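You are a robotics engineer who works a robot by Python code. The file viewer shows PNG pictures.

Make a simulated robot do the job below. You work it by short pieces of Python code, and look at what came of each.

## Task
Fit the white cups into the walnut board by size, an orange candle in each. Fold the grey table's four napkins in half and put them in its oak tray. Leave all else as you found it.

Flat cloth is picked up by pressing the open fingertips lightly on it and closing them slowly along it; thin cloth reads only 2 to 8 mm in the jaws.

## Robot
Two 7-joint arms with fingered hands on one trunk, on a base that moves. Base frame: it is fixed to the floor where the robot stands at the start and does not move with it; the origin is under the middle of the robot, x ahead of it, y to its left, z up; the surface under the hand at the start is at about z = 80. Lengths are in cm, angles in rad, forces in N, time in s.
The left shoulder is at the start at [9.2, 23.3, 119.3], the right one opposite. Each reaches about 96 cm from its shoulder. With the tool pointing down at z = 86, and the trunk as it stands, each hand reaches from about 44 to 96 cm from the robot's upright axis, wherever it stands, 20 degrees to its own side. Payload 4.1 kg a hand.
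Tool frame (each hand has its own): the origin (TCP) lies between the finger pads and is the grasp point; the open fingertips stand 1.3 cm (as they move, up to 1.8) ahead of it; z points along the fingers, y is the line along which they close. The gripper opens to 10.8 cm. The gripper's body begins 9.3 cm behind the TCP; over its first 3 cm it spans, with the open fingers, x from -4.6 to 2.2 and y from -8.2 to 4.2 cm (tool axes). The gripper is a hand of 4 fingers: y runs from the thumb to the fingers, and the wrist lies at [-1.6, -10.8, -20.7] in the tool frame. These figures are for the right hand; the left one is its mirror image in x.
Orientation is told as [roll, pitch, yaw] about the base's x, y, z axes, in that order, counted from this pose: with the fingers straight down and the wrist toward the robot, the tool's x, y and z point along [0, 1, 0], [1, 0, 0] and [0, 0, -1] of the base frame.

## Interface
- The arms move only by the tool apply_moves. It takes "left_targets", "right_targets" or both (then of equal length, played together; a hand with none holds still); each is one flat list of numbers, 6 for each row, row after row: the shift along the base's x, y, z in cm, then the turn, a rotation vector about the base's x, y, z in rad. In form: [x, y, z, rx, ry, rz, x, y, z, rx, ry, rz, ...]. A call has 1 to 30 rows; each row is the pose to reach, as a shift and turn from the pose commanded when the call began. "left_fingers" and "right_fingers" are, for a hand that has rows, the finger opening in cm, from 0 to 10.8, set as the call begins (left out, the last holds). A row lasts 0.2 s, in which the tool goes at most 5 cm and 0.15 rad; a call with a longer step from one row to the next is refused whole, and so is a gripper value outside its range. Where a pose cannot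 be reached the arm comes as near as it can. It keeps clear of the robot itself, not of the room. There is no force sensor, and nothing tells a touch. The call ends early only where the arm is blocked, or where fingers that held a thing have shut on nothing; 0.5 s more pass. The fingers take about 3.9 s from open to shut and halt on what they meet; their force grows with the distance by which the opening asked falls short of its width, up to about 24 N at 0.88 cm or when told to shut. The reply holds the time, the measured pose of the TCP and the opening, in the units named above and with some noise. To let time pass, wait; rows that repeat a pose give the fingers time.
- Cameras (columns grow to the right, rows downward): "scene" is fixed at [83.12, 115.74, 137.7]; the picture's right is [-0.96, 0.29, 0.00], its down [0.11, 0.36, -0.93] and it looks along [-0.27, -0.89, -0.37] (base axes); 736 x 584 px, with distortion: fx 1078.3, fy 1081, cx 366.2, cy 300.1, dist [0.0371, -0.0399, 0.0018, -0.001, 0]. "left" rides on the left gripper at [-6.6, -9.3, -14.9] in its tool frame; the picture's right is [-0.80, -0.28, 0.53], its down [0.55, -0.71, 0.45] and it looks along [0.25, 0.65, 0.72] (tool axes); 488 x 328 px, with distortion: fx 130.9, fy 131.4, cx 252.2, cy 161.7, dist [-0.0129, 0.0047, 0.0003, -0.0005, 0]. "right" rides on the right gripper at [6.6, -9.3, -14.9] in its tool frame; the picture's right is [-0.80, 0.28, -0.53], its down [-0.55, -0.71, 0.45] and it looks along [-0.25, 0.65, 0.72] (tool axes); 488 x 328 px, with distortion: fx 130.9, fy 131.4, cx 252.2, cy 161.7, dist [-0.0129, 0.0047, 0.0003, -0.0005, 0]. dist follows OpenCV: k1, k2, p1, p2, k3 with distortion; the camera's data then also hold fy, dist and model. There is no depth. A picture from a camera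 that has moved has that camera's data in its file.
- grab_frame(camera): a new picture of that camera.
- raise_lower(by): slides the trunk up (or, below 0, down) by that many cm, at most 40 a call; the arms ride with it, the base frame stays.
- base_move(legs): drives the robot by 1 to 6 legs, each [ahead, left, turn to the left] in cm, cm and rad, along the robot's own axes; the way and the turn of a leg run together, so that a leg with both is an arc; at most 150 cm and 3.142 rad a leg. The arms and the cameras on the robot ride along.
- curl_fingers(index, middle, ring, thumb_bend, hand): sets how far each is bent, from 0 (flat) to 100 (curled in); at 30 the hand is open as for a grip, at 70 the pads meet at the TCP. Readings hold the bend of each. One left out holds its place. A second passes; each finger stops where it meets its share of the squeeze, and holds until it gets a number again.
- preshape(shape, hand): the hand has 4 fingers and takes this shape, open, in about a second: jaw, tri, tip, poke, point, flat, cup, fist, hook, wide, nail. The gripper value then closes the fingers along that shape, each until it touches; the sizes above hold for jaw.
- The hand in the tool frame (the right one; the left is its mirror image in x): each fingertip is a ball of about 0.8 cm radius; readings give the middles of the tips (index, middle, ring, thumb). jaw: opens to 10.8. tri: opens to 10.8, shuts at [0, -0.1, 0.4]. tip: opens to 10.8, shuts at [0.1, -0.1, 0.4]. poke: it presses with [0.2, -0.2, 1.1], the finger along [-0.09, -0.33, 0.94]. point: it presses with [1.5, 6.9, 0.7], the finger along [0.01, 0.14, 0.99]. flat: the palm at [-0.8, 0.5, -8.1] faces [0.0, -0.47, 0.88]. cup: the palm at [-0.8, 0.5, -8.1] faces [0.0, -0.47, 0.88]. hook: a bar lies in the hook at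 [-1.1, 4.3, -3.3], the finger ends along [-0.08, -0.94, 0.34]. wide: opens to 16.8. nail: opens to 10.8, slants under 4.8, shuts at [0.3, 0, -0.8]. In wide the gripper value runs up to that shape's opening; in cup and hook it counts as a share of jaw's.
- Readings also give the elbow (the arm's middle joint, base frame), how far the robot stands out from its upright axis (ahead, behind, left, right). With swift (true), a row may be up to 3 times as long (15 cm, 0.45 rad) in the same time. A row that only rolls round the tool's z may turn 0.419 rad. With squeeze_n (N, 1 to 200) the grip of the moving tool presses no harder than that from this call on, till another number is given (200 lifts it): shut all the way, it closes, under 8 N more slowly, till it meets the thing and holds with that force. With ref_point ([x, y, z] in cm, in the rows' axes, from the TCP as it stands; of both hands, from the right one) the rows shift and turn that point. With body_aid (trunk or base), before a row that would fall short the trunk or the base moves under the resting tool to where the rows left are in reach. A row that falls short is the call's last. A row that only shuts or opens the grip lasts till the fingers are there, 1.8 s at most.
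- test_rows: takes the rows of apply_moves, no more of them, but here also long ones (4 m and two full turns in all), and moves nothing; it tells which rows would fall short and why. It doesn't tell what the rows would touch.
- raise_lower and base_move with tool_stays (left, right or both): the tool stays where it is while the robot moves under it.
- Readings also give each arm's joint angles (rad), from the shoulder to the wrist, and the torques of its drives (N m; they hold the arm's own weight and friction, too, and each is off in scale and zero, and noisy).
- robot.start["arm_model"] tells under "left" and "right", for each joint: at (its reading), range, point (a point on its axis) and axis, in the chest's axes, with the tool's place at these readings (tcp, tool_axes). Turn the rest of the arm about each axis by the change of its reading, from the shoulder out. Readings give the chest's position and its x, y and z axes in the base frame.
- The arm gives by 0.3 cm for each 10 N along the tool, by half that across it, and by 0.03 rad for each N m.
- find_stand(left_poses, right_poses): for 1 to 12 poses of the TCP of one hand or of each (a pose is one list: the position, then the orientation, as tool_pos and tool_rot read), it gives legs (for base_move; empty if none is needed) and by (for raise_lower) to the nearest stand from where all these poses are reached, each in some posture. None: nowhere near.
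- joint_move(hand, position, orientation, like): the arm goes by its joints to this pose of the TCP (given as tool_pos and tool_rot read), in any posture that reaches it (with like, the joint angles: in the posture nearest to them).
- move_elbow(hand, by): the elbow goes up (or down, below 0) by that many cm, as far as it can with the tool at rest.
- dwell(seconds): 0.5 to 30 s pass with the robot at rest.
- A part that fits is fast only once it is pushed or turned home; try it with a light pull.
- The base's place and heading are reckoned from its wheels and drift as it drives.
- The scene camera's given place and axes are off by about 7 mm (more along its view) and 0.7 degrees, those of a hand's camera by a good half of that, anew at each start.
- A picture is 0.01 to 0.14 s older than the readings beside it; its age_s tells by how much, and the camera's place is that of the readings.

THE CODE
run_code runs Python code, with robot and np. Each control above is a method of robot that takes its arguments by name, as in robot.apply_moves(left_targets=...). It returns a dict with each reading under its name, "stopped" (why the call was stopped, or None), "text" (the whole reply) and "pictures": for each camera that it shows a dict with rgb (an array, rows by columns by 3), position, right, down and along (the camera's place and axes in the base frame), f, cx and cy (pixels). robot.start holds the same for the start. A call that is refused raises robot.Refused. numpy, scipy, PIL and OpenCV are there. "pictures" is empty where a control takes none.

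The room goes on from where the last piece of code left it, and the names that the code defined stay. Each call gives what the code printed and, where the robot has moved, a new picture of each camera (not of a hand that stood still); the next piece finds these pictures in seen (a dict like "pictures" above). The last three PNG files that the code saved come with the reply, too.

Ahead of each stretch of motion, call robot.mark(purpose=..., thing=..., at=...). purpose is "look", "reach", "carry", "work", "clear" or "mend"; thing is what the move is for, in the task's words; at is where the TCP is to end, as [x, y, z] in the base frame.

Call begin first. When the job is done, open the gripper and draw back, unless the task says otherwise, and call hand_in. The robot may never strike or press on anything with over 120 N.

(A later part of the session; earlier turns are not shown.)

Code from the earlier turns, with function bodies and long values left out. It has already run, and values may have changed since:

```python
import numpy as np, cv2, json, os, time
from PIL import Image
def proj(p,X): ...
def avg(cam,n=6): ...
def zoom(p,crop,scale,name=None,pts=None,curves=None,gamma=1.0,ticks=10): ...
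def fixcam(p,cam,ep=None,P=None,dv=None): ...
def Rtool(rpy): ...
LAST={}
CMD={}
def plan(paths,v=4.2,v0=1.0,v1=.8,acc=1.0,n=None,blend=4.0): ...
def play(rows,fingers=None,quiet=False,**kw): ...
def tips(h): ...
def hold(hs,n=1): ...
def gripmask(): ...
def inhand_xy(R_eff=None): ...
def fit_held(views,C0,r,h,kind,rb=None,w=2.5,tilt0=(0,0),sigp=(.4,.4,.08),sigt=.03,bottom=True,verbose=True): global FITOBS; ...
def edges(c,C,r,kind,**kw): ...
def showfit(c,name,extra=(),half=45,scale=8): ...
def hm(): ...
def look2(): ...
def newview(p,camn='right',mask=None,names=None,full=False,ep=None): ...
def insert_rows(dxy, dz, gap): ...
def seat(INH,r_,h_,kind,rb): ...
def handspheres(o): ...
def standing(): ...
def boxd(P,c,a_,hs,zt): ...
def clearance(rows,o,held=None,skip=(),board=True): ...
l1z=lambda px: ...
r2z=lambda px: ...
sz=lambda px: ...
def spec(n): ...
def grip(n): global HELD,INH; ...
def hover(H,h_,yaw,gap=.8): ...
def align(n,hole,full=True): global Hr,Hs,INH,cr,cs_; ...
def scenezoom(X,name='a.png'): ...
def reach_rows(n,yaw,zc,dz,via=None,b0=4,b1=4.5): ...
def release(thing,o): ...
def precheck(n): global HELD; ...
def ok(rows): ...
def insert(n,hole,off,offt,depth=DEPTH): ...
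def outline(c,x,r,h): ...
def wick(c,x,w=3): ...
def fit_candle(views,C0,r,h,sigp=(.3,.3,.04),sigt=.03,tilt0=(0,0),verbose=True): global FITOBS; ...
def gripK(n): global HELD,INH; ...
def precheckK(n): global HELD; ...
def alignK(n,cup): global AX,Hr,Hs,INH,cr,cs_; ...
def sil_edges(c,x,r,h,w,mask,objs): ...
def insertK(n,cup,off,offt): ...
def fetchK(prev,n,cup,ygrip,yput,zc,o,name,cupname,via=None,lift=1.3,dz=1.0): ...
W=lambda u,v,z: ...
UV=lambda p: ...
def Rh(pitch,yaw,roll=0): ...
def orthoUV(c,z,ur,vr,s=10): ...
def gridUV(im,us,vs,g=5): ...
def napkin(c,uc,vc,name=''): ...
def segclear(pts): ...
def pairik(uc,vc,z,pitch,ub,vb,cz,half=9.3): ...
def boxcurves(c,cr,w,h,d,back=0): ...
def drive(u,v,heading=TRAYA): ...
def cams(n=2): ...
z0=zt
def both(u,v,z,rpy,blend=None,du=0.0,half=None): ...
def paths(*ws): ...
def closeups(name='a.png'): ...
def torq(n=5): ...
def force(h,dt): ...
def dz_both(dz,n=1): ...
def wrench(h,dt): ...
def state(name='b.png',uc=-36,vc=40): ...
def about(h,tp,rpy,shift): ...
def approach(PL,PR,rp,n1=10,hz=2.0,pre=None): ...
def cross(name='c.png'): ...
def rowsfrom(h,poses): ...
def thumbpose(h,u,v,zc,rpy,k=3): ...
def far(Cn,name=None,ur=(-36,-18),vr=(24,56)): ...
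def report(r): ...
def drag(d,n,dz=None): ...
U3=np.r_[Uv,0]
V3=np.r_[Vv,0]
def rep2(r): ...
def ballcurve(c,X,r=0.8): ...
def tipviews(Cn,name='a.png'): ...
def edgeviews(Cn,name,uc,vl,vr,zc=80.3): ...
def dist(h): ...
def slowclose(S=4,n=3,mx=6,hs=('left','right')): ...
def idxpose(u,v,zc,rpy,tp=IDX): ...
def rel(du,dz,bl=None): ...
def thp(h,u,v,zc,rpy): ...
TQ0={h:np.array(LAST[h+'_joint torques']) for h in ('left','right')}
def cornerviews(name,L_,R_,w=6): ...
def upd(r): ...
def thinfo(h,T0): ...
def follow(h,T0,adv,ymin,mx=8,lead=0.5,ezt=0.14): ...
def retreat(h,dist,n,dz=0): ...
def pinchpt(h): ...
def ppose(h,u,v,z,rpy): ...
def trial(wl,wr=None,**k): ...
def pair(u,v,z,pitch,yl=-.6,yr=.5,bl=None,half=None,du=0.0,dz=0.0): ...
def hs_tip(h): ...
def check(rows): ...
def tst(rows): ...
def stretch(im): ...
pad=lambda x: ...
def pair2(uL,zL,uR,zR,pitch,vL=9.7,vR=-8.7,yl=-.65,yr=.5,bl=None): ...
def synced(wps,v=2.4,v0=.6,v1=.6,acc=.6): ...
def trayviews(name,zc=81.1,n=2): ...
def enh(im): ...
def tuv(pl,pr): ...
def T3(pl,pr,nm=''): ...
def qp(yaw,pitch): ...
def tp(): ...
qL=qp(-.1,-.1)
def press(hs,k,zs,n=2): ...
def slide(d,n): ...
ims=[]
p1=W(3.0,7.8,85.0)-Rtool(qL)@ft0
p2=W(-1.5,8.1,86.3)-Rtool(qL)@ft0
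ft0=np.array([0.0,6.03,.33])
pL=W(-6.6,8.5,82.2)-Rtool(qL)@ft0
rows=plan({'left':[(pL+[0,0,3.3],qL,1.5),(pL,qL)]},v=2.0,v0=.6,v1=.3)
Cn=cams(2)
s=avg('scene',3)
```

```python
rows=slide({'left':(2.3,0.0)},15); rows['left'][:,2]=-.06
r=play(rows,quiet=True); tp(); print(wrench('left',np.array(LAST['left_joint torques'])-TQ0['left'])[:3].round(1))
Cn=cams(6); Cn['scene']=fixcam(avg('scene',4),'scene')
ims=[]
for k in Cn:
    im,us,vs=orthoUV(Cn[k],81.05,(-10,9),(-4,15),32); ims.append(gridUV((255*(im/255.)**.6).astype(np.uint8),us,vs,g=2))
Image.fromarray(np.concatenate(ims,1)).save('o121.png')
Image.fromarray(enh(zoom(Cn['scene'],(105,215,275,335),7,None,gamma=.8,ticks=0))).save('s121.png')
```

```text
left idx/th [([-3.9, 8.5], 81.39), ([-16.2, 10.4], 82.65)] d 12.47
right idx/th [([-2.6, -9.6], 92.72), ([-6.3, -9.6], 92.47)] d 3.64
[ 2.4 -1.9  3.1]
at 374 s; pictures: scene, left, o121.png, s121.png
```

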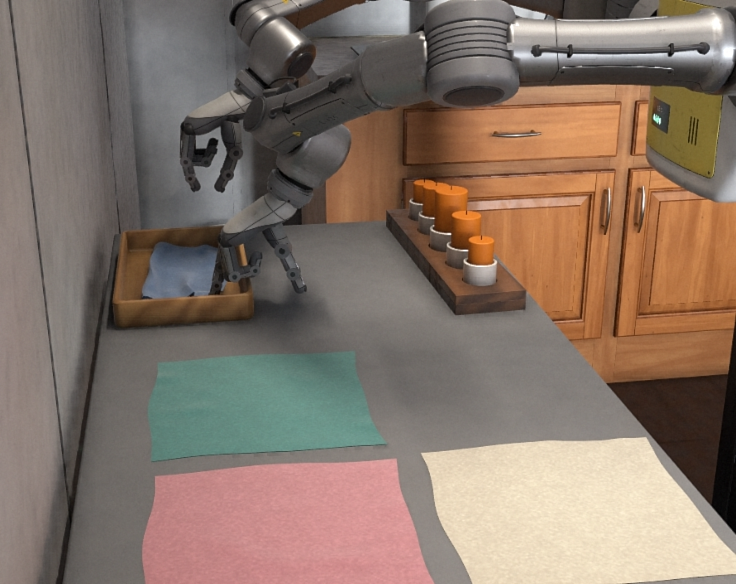

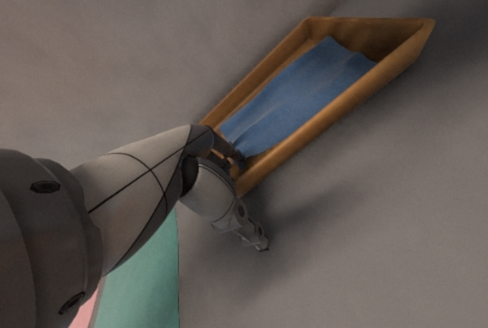

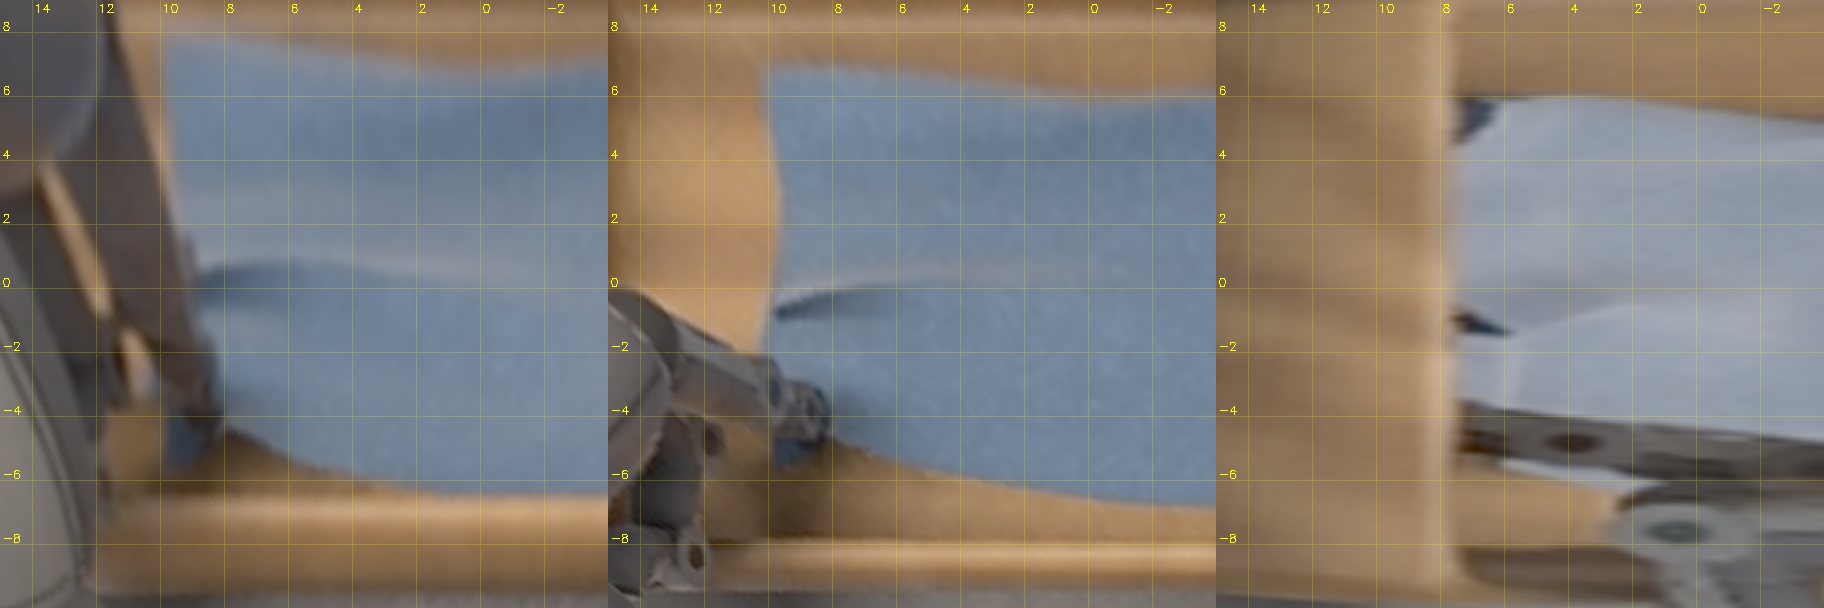

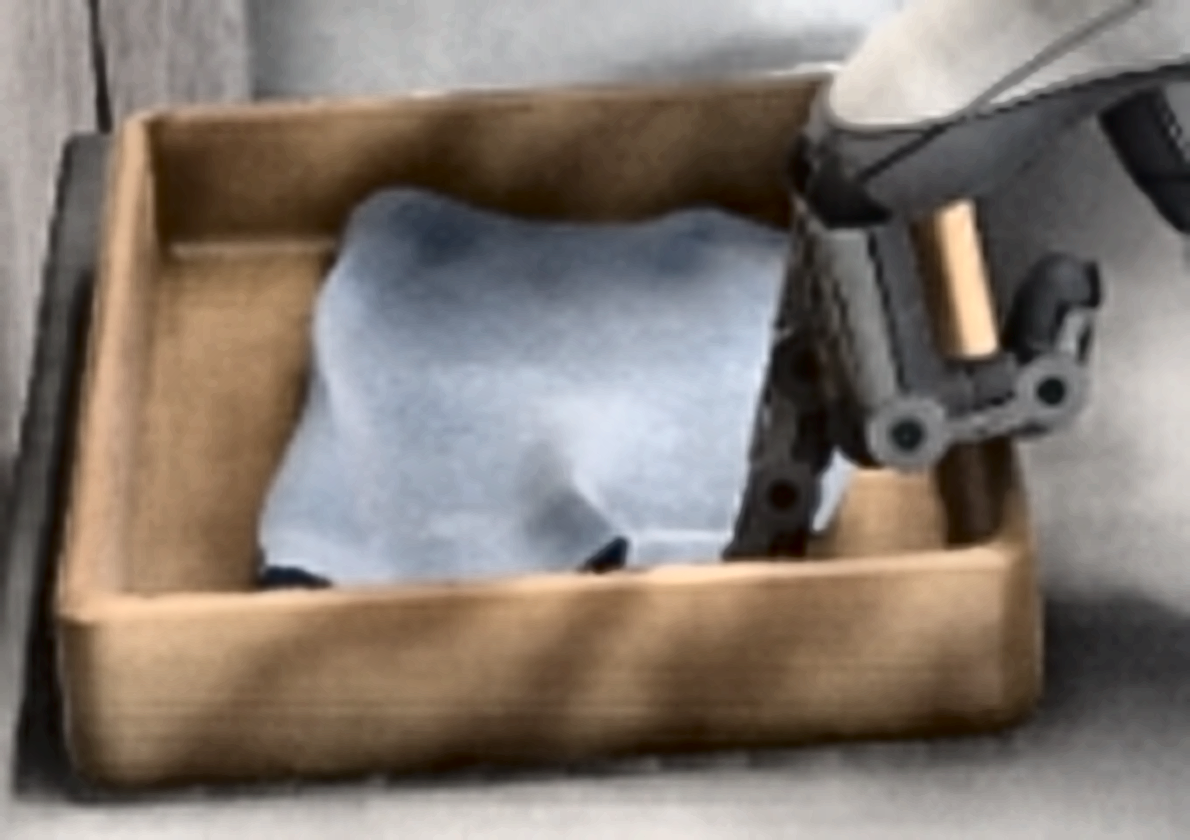

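```python
print(z0)
c=fixcam(avg('scene',6),'scene')
napkin(c,-8.5,40.7,'green')
im,us,vs=orthoUV(c,80.25,(-52,8),(25,85),16); Image.fromarray(gridUV(im,us,vs,g=5)).save('o122.png')
```

```text
80.32725296092072
green far,near,mid {9.3: (3.9, -20.7, -8.4), 0: (4.4, -20.7, -8.15), -9.3: (3.4, -21.1, -8.85)} left,right [(52.7, 28.5), (53.1, 28.1), (53.4, 29.2)]
at 374 s; pictures: o122.png
```

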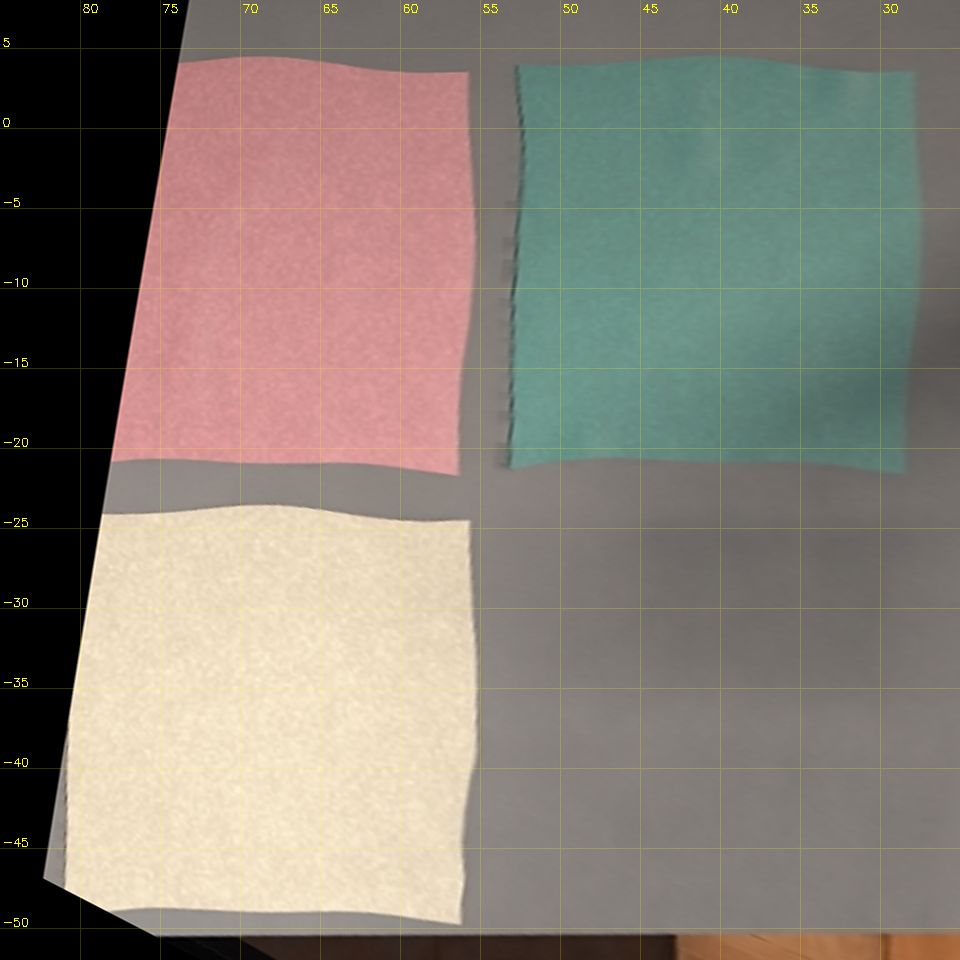

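```python
qG=qp(-.02,.1)
G={'left':(-10.9,50.6),'right':(-11.3,30.1)}
hov={h:thp(h,G[h][0],G[h][1],82.6,qG) for h in G}
pl=CMD['left'][0]; pr=CMD['right'][0]
wps=[{'left':(pl+[0,0,6.5]+U3*.5,qp(-.1,-.08),2.5),'right':(pr+V3*-0.3,qp(0,.1),2.5)},
     {'left':(W(-6,28,91),qp(-.05,.05),6),'right':(W(-4.6,7.5,91.5),qp(0,.1),6)},
     {'left':(hov['left']+[0,0,3.5]-V3*1.5,qG,3),'right':(hov['right']+[0,0,3.5]-V3*1.8,qG,3)},
     {h:(hov[h],qG) for h in G}]
rows=synced(wps,v=4.0,v0=.7,v1=.6,acc=.9); check(rows); assert tst(rows)
robot.mark(purpose='reach',thing='green napkin',at=hov['left'].round(1).tolist())
r=play(rows,{'right':10.8,'left':10.8}); tp()
Cn=cams(4)
for k in Cn: napkin(Cn[k],-8.3,40.7,k)
ims=[gridUV(*orthoUV(Cn[k],80.3,(-24,7),(25,56),24),g=2) for k in Cn]
Image.fromarray(np.concatenate(ims,1)).save('o123.png')
s=avg('scene',3); Image.fromarray(enh(zoom(s,(105,215,275,335),6,None,gamma=.8,ticks=0))).save('s123.png')
```

```text
{'left': 'umax -0.6 rim -0.9 cand 16.7', 'right': 'umax -0.2 rim 4.5 cand 18.8'} cams 5.8
16 every row is in reach
t=378.2 stopped=None base=[-12.77, -12.63, -0.125]
 left pos [67.18, 11.2, 83.35] rot [0.003, -0.096, -0.136] open 10.1 bend [31.0, 93.0, 95.0, 31.0] q [ 1.49  1.06 -1.9   1.3  -1.9   0.43 -2.22]
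 right pos [64.61, -7.68, 83.36] rot [0.003, -0.099, -0.131] open 10.07 bend [31.0, 93.0, 95.0, 30.0] q [ 1.56  0.12 -1.56  0.8  -2.16  0.98 -1.85]
   err left [ 0.09  0.01 -0.04] [ 0.001  0.004 -0.   ]
   err right [ 0.08 -0.04 -0.03] [0.001 0.001 0.005]
left idx/th [([1.3, 49.6], 83.66), ([-10.8, 50.5], 82.59)] d 12.17
right idx/th [([1.0, 30.6], 83.65), ([-11.1, 30.0], 82.54)] d 12.21
left far,near,mid {9.3: (3.9, -17.4, -6.75), 0: (4.4, -18.9, -7.25), -9.3: (3.5, -12.3, -4.4)} left,right [(51.8, 27.9), (51.4, 27.5), (51.0, 37.9)]
right far,near,mid {9.3: (3.8, -12.1, -4.15), 0: (4.3, -19.0, -7.35), -9.3: (3.5, -18.1, -7.3)} left,right [(51.7, 27.8), (52.2, 29.5), (43.6, 28.3)]
at 379 s; pictures: scene, right, left, o123.png, s123.png
```

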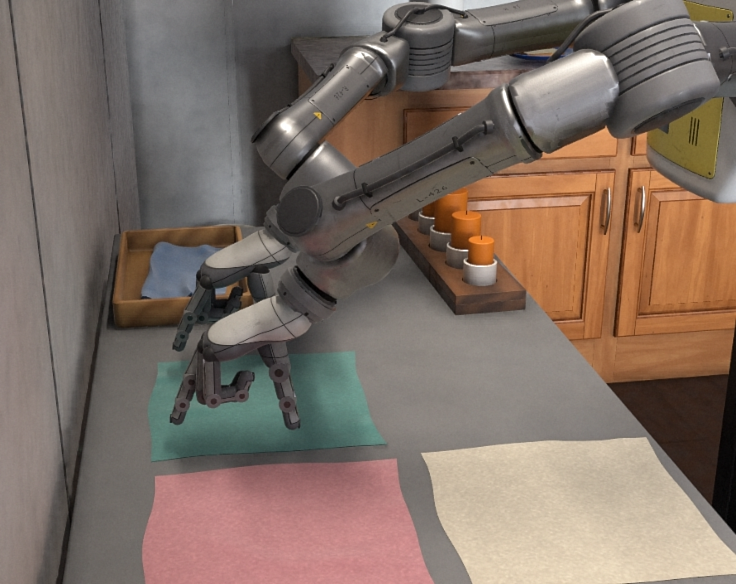

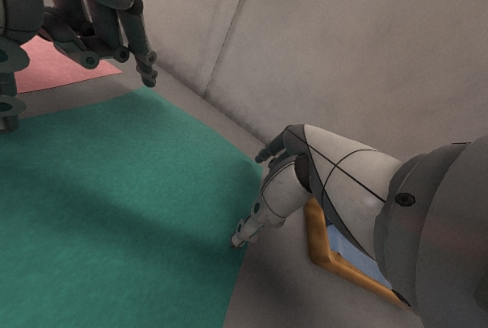

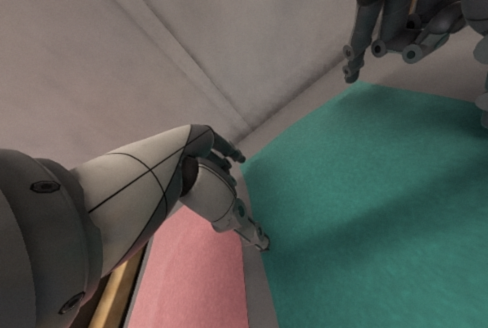

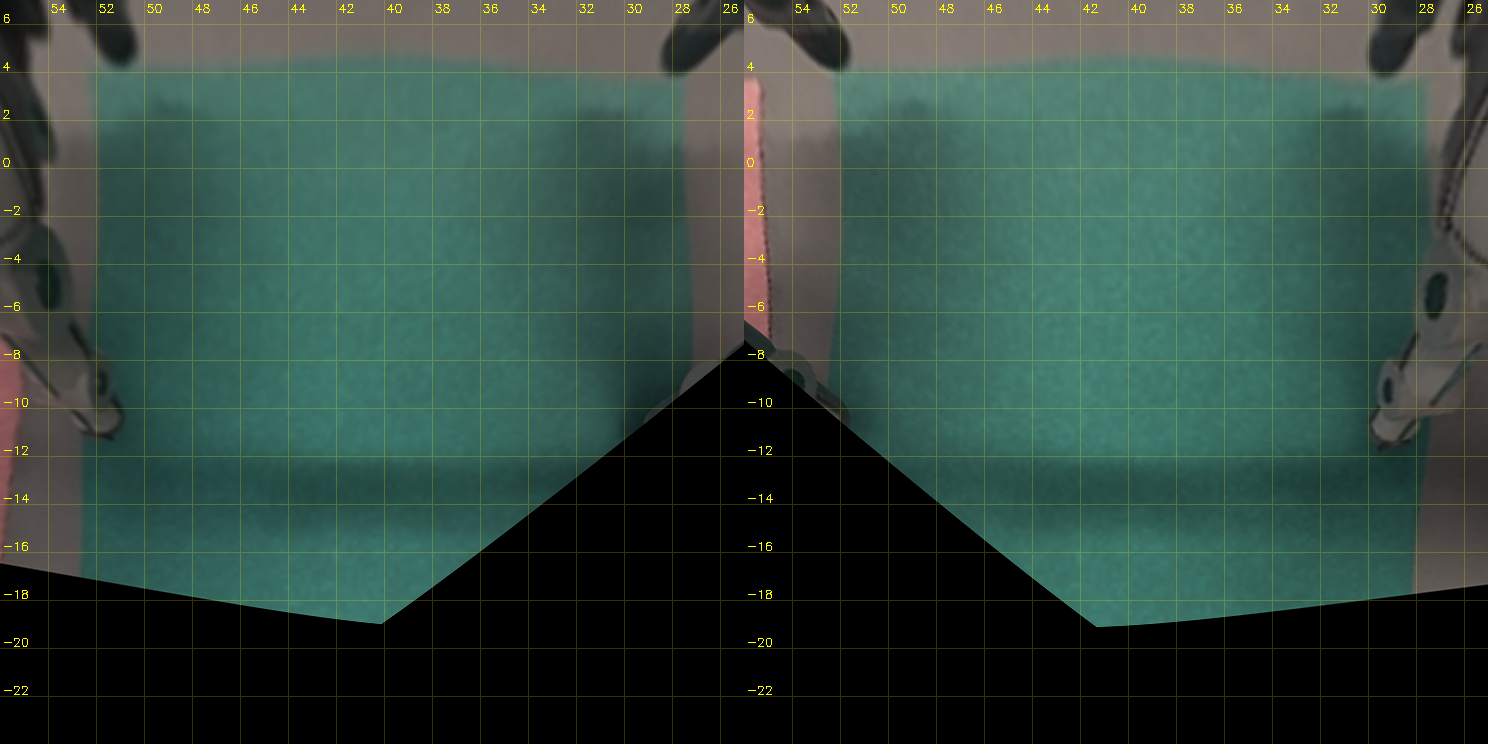

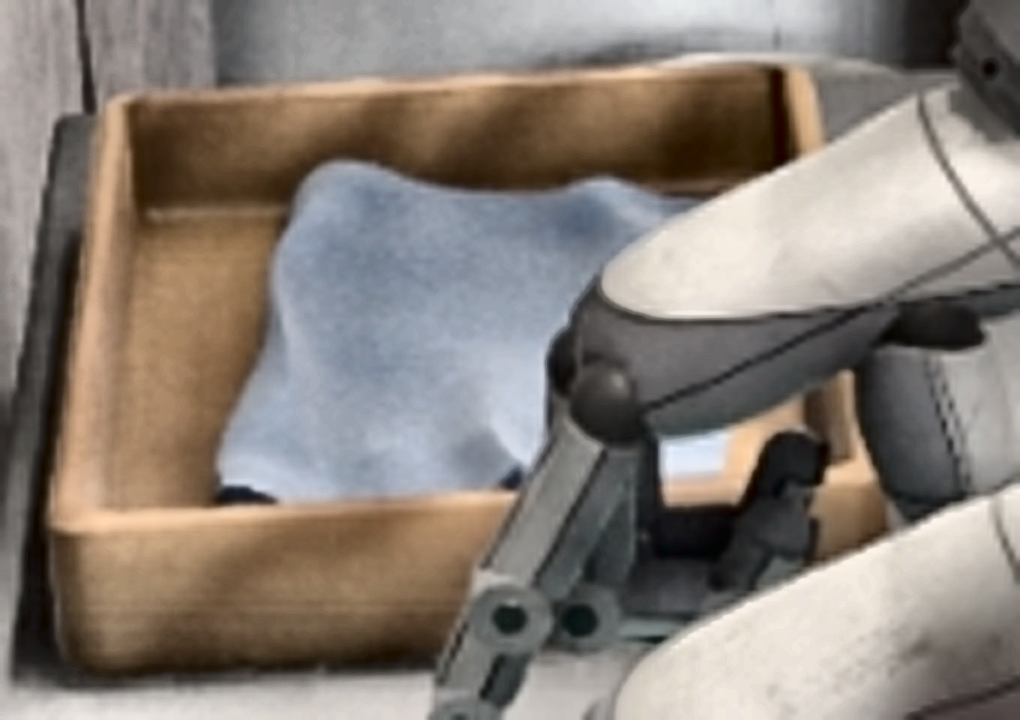

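```python
G={'left':(-10.85,50.35),'right':(-11.4,29.85)}
def thumbs_to(G,z,q,v=1.0):
    return plan({h:[(thumbpose(h,G[h][0],G[h][1],z,q),q)] for h in G},v=v,v0=.5,v1=.3)
r=play(thumbs_to(G,81.15,qG),quiet=True); tp()
for h in G: TQ0[h]=np.array(LAST[h+'_joint torques'])
press(['left','right'],3,{'left':80.55,'right':80.55})
robot.mark(purpose='work',thing='green napkin',at=(CMD['left'][0]+U3*2.2).round(1).tolist())
r=play(slide({h:(1.5,0) for h in G},10),quiet=True); tp()
for h in G: print(wrench(h,np.array(LAST[h+'_joint torques'])-TQ0[h])[:3].round(1))
def ridgeviews(name,uc,vc,crop=None):
    Cn=cams(3); Cn['scene']=fixcam(avg('scene',3),'scene')
    ims=[]
    for k in Cn:
        im,us,vs=orthoUV(Cn[k],80.3,(uc-14,uc+15),(vc-15,vc+15),21); ims.append(gridUV(enh(im),us,vs,g=2))
    Image.fromarray(np.concatenate(ims,1)).save('o'+name+'.png')
    p=proj(Cn['scene'],W(uc,vc,81)).astype(int); x0=int(np.clip(p[0]-135,0,736-270)); y0=int(np.clip(p[1]-70,0,584-140))
    Image.fromarray(enh(zoom(Cn['scene'],(x0,y0,x0+270,y0+140),6,None,gamma=.8,ticks=0))).save('s'+name+'.png'); return Cn
Cn=ridgeviews('124',-8.4,40)
```

```text
left idx/th [([1.3, 49.5], 82.24), ([-10.8, 50.4], 81.17)] d 12.17
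right idx/th [([0.8, 30.4], 82.31), ([-11.4, 29.8], 81.2)] d 12.21
   err left [ 0.02 -0.01  0.34] [ 0.002  0.007 -0.002]
left tip z 80.92 ez 0.34 [0.64, -6.1, 0.18] F [0.3 0.1 7.5]
right tip z 80.81 ez 0.29 [-0.78, -6.06, 0.22] F [-2.9 -2.2  8.5]
left idx/th [([2.5, 49.4], 81.85), ([-9.7, 50.5], 80.84)] d 12.29
right idx/th [([2.1, 30.4], 81.75), ([-10.3, 29.8], 80.84)] d 12.44
[-6.4  0.2  6.3]
[-5.4 -1.5  8.1]
at 385 s; pictures: scene, right, left, o124.png, s124.png
```

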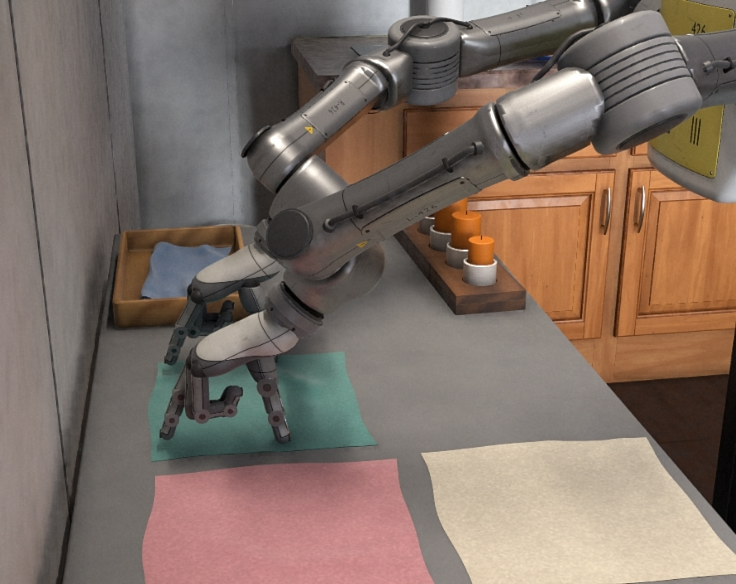

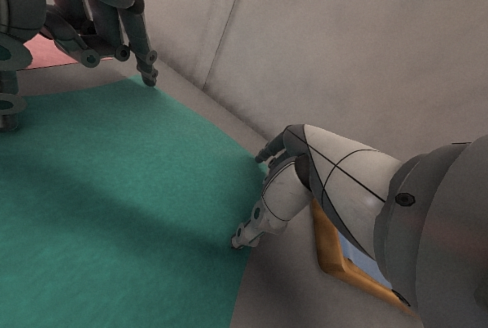

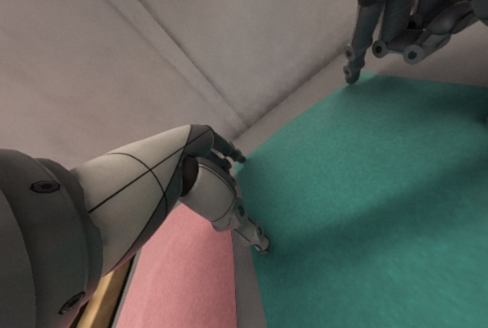

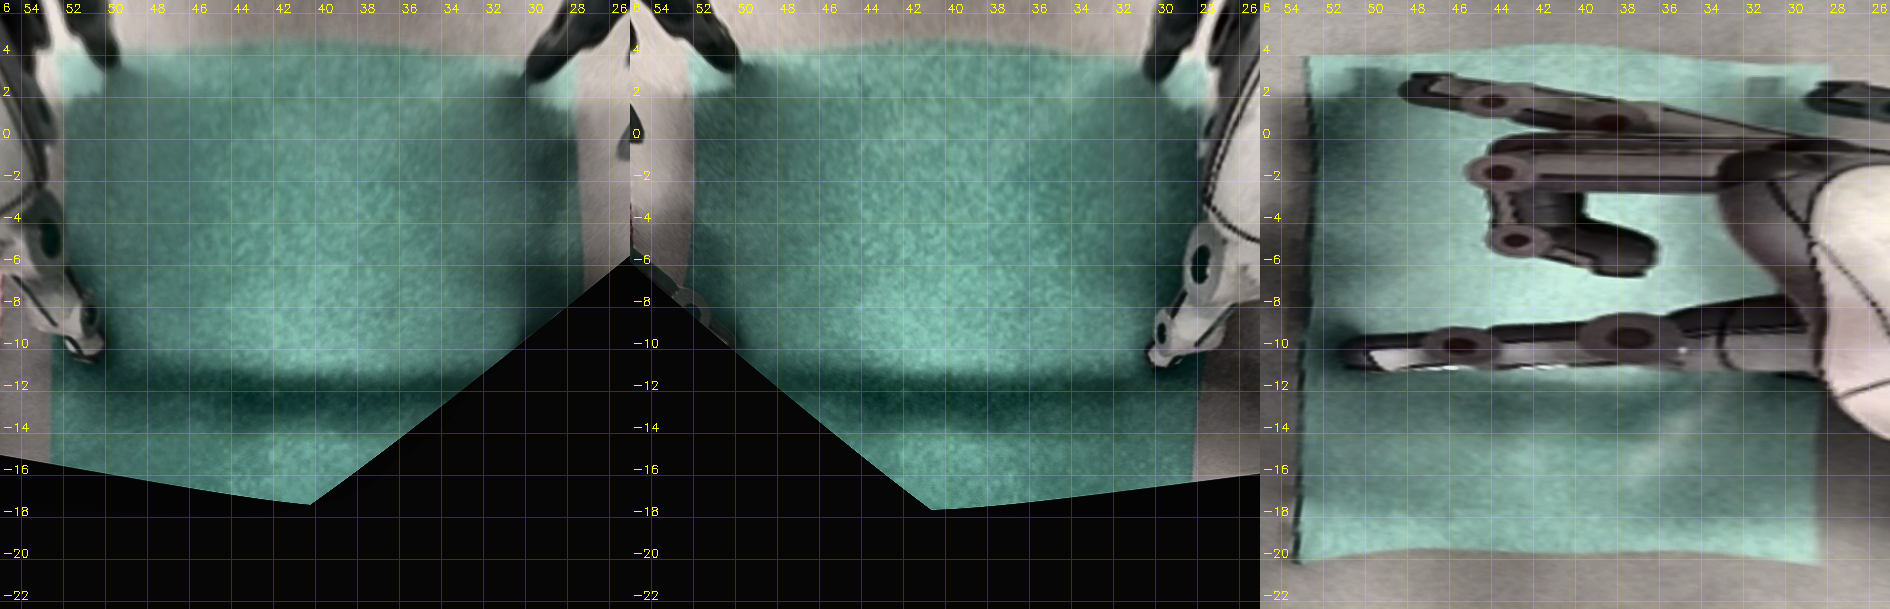

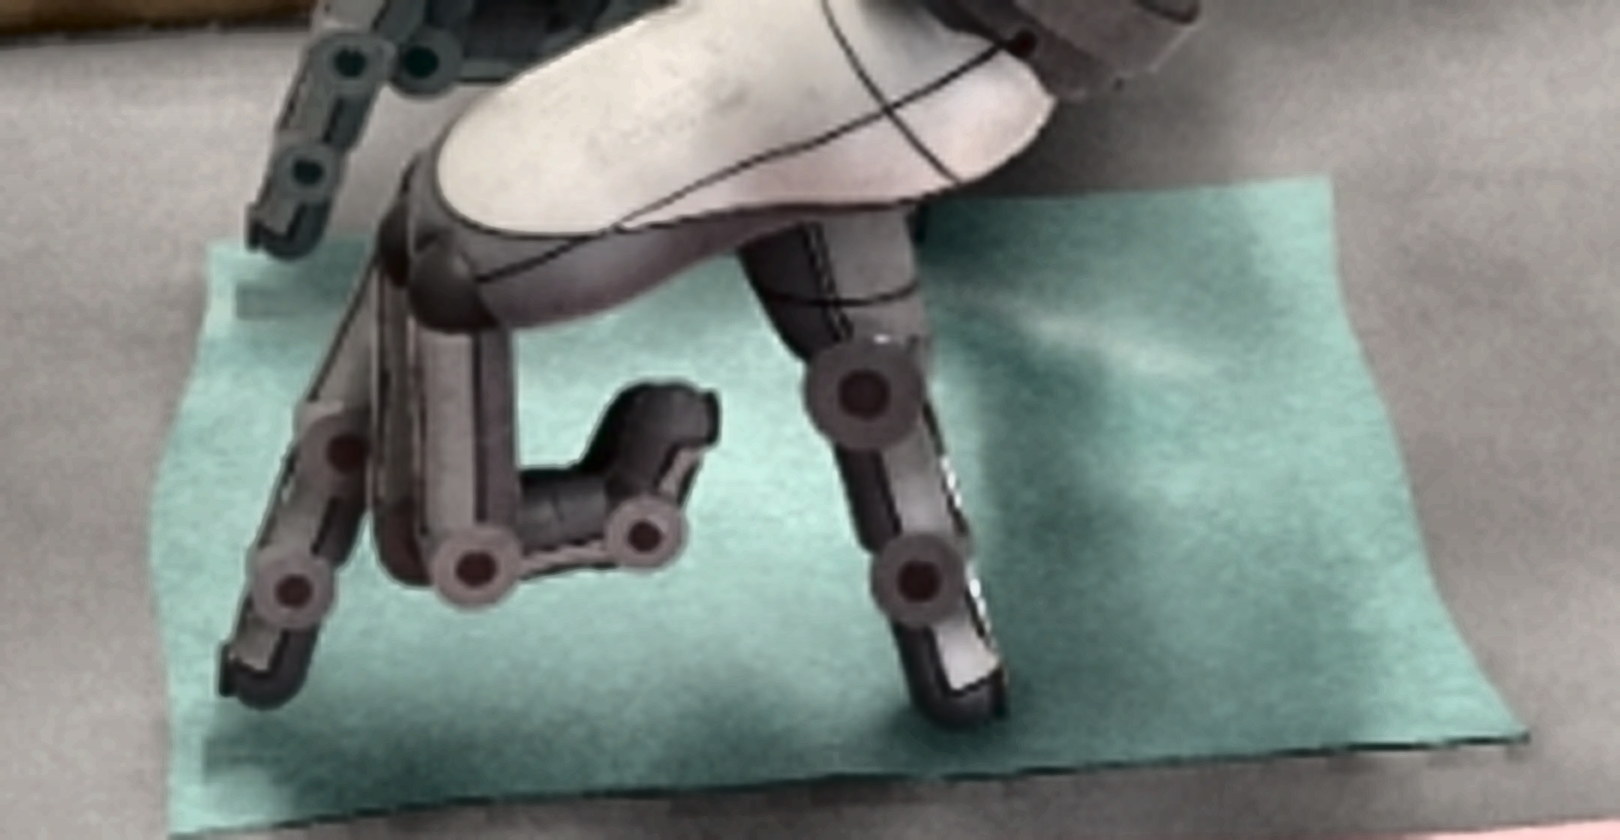

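```python
r=play(slide({h:(1.4,0,.08) for h in G},9),quiet=True); tp()
for h in G: print(wrench(h,np.array(LAST[h+'_joint torques'])-TQ0[h])[:3].round(1))
Cn=ridgeviews('125',-8.4,40)
```

```text
left idx/th [([4.0, 49.4], 81.86), ([-8.0, 50.4], 80.85)] d 12.16
right idx/th [([3.6, 30.4], 81.81), ([-8.6, 29.8], 80.9)] d 12.23
[-5.1 -0.7  5.2]
[-2.5 -0.3  5.5]
at 389 s; pictures: scene, right, left, o125.png, s125.png
```

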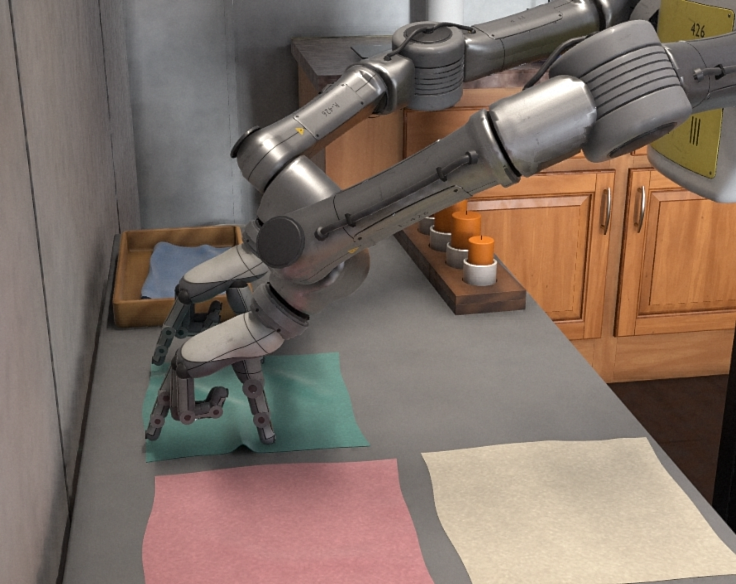

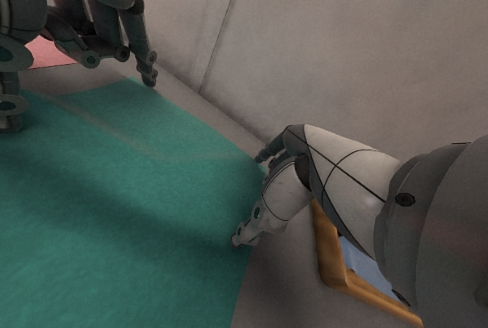

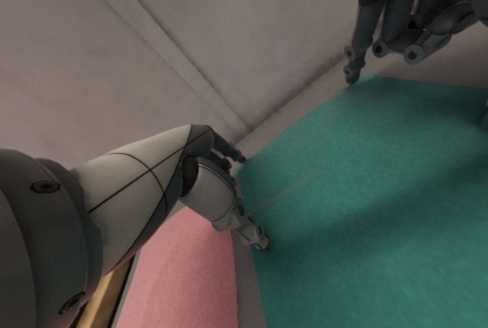

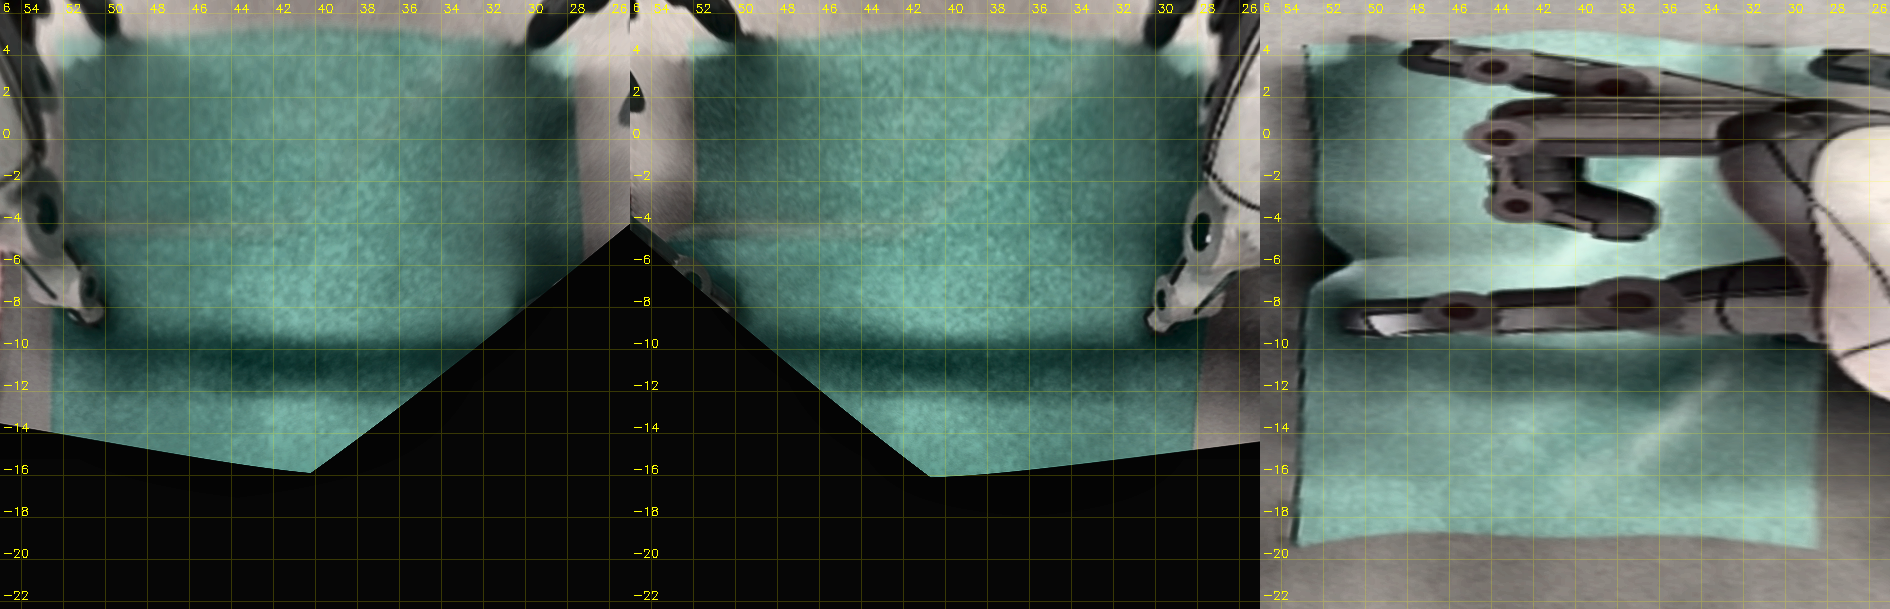

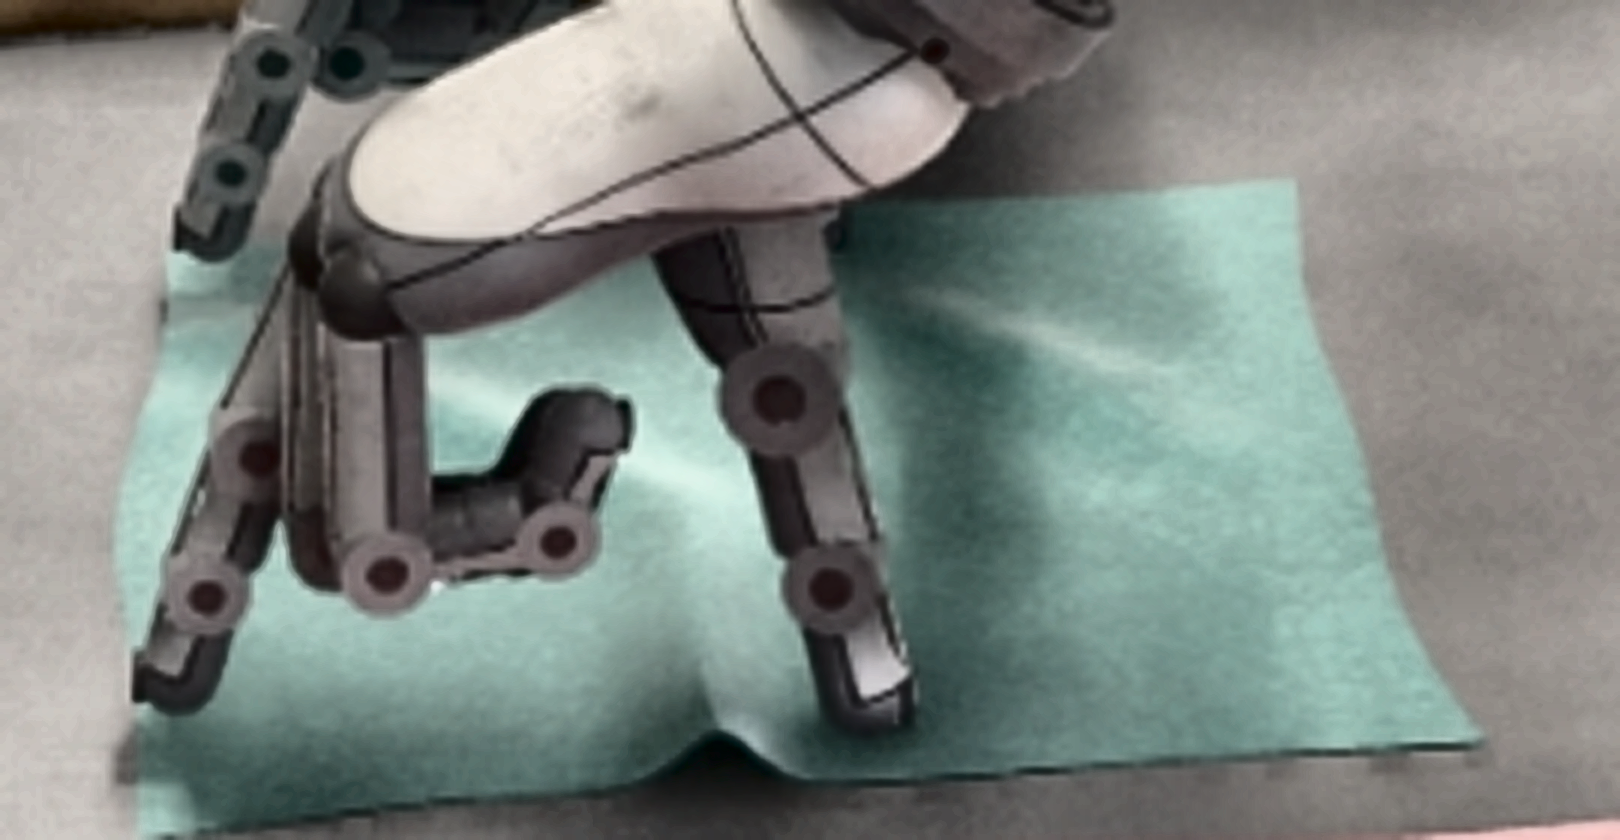

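```python
qH=qp(-.02,.03)
C={'left':(-5.6,50.2),'right':(-5.8,30.0)}
robot.mark(purpose='reach',thing='green napkin',at=W(-5.6,50.2,81.1).round(1).tolist())
pa={h:[(CMD[h][0]+[0,0,1.1],qG,.6),(W(C[h][0],C[h][1],82.3),qH,.5),(W(C[h][0],C[h][1],81.75),qH)] for h in C}
rows=plan(pa,v=.8,v0=.6,v1=.3); check(rows); assert tst(rows)
r=play(rows,{'left':7.5,'right':7.5},quiet=True); tp()
for h in C: TQ0[h]=np.array(LAST[h+'_joint torques']); print(LAST[h+'_fingertips'],LAST[h+'_opening'])
Cn=ridgeviews('126',-8.4,40)
```

```text
{'left': 'umax 2.2 rim 27.6 cand 30.5', 'right': 'umax 1.7 rim 10.5 cand 18.8'} cams 5.9
7 every row is in reach
left idx/th [([-1.1, 50.1], 81.42), ([-10.2, 50.8], 81.38)] d 9.10
right idx/th [([-1.2, 29.9], 81.47), ([-10.3, 29.6], 81.28)] d 9.13
[[0.03, 4.44, 0.41], [0.85, -0.37, -5.09], [2.73, -0.8, -6.01], [0.47, -4.65, 0.2]] 7.55
[[0.04, 4.56, 0.39], [-0.87, -0.4, -5.04], [-2.7, -0.73, -6.01], [-0.52, -4.55, 0.3]] 7.6
at 391 s; pictures: scene, right, left, o126.png, s126.png
```

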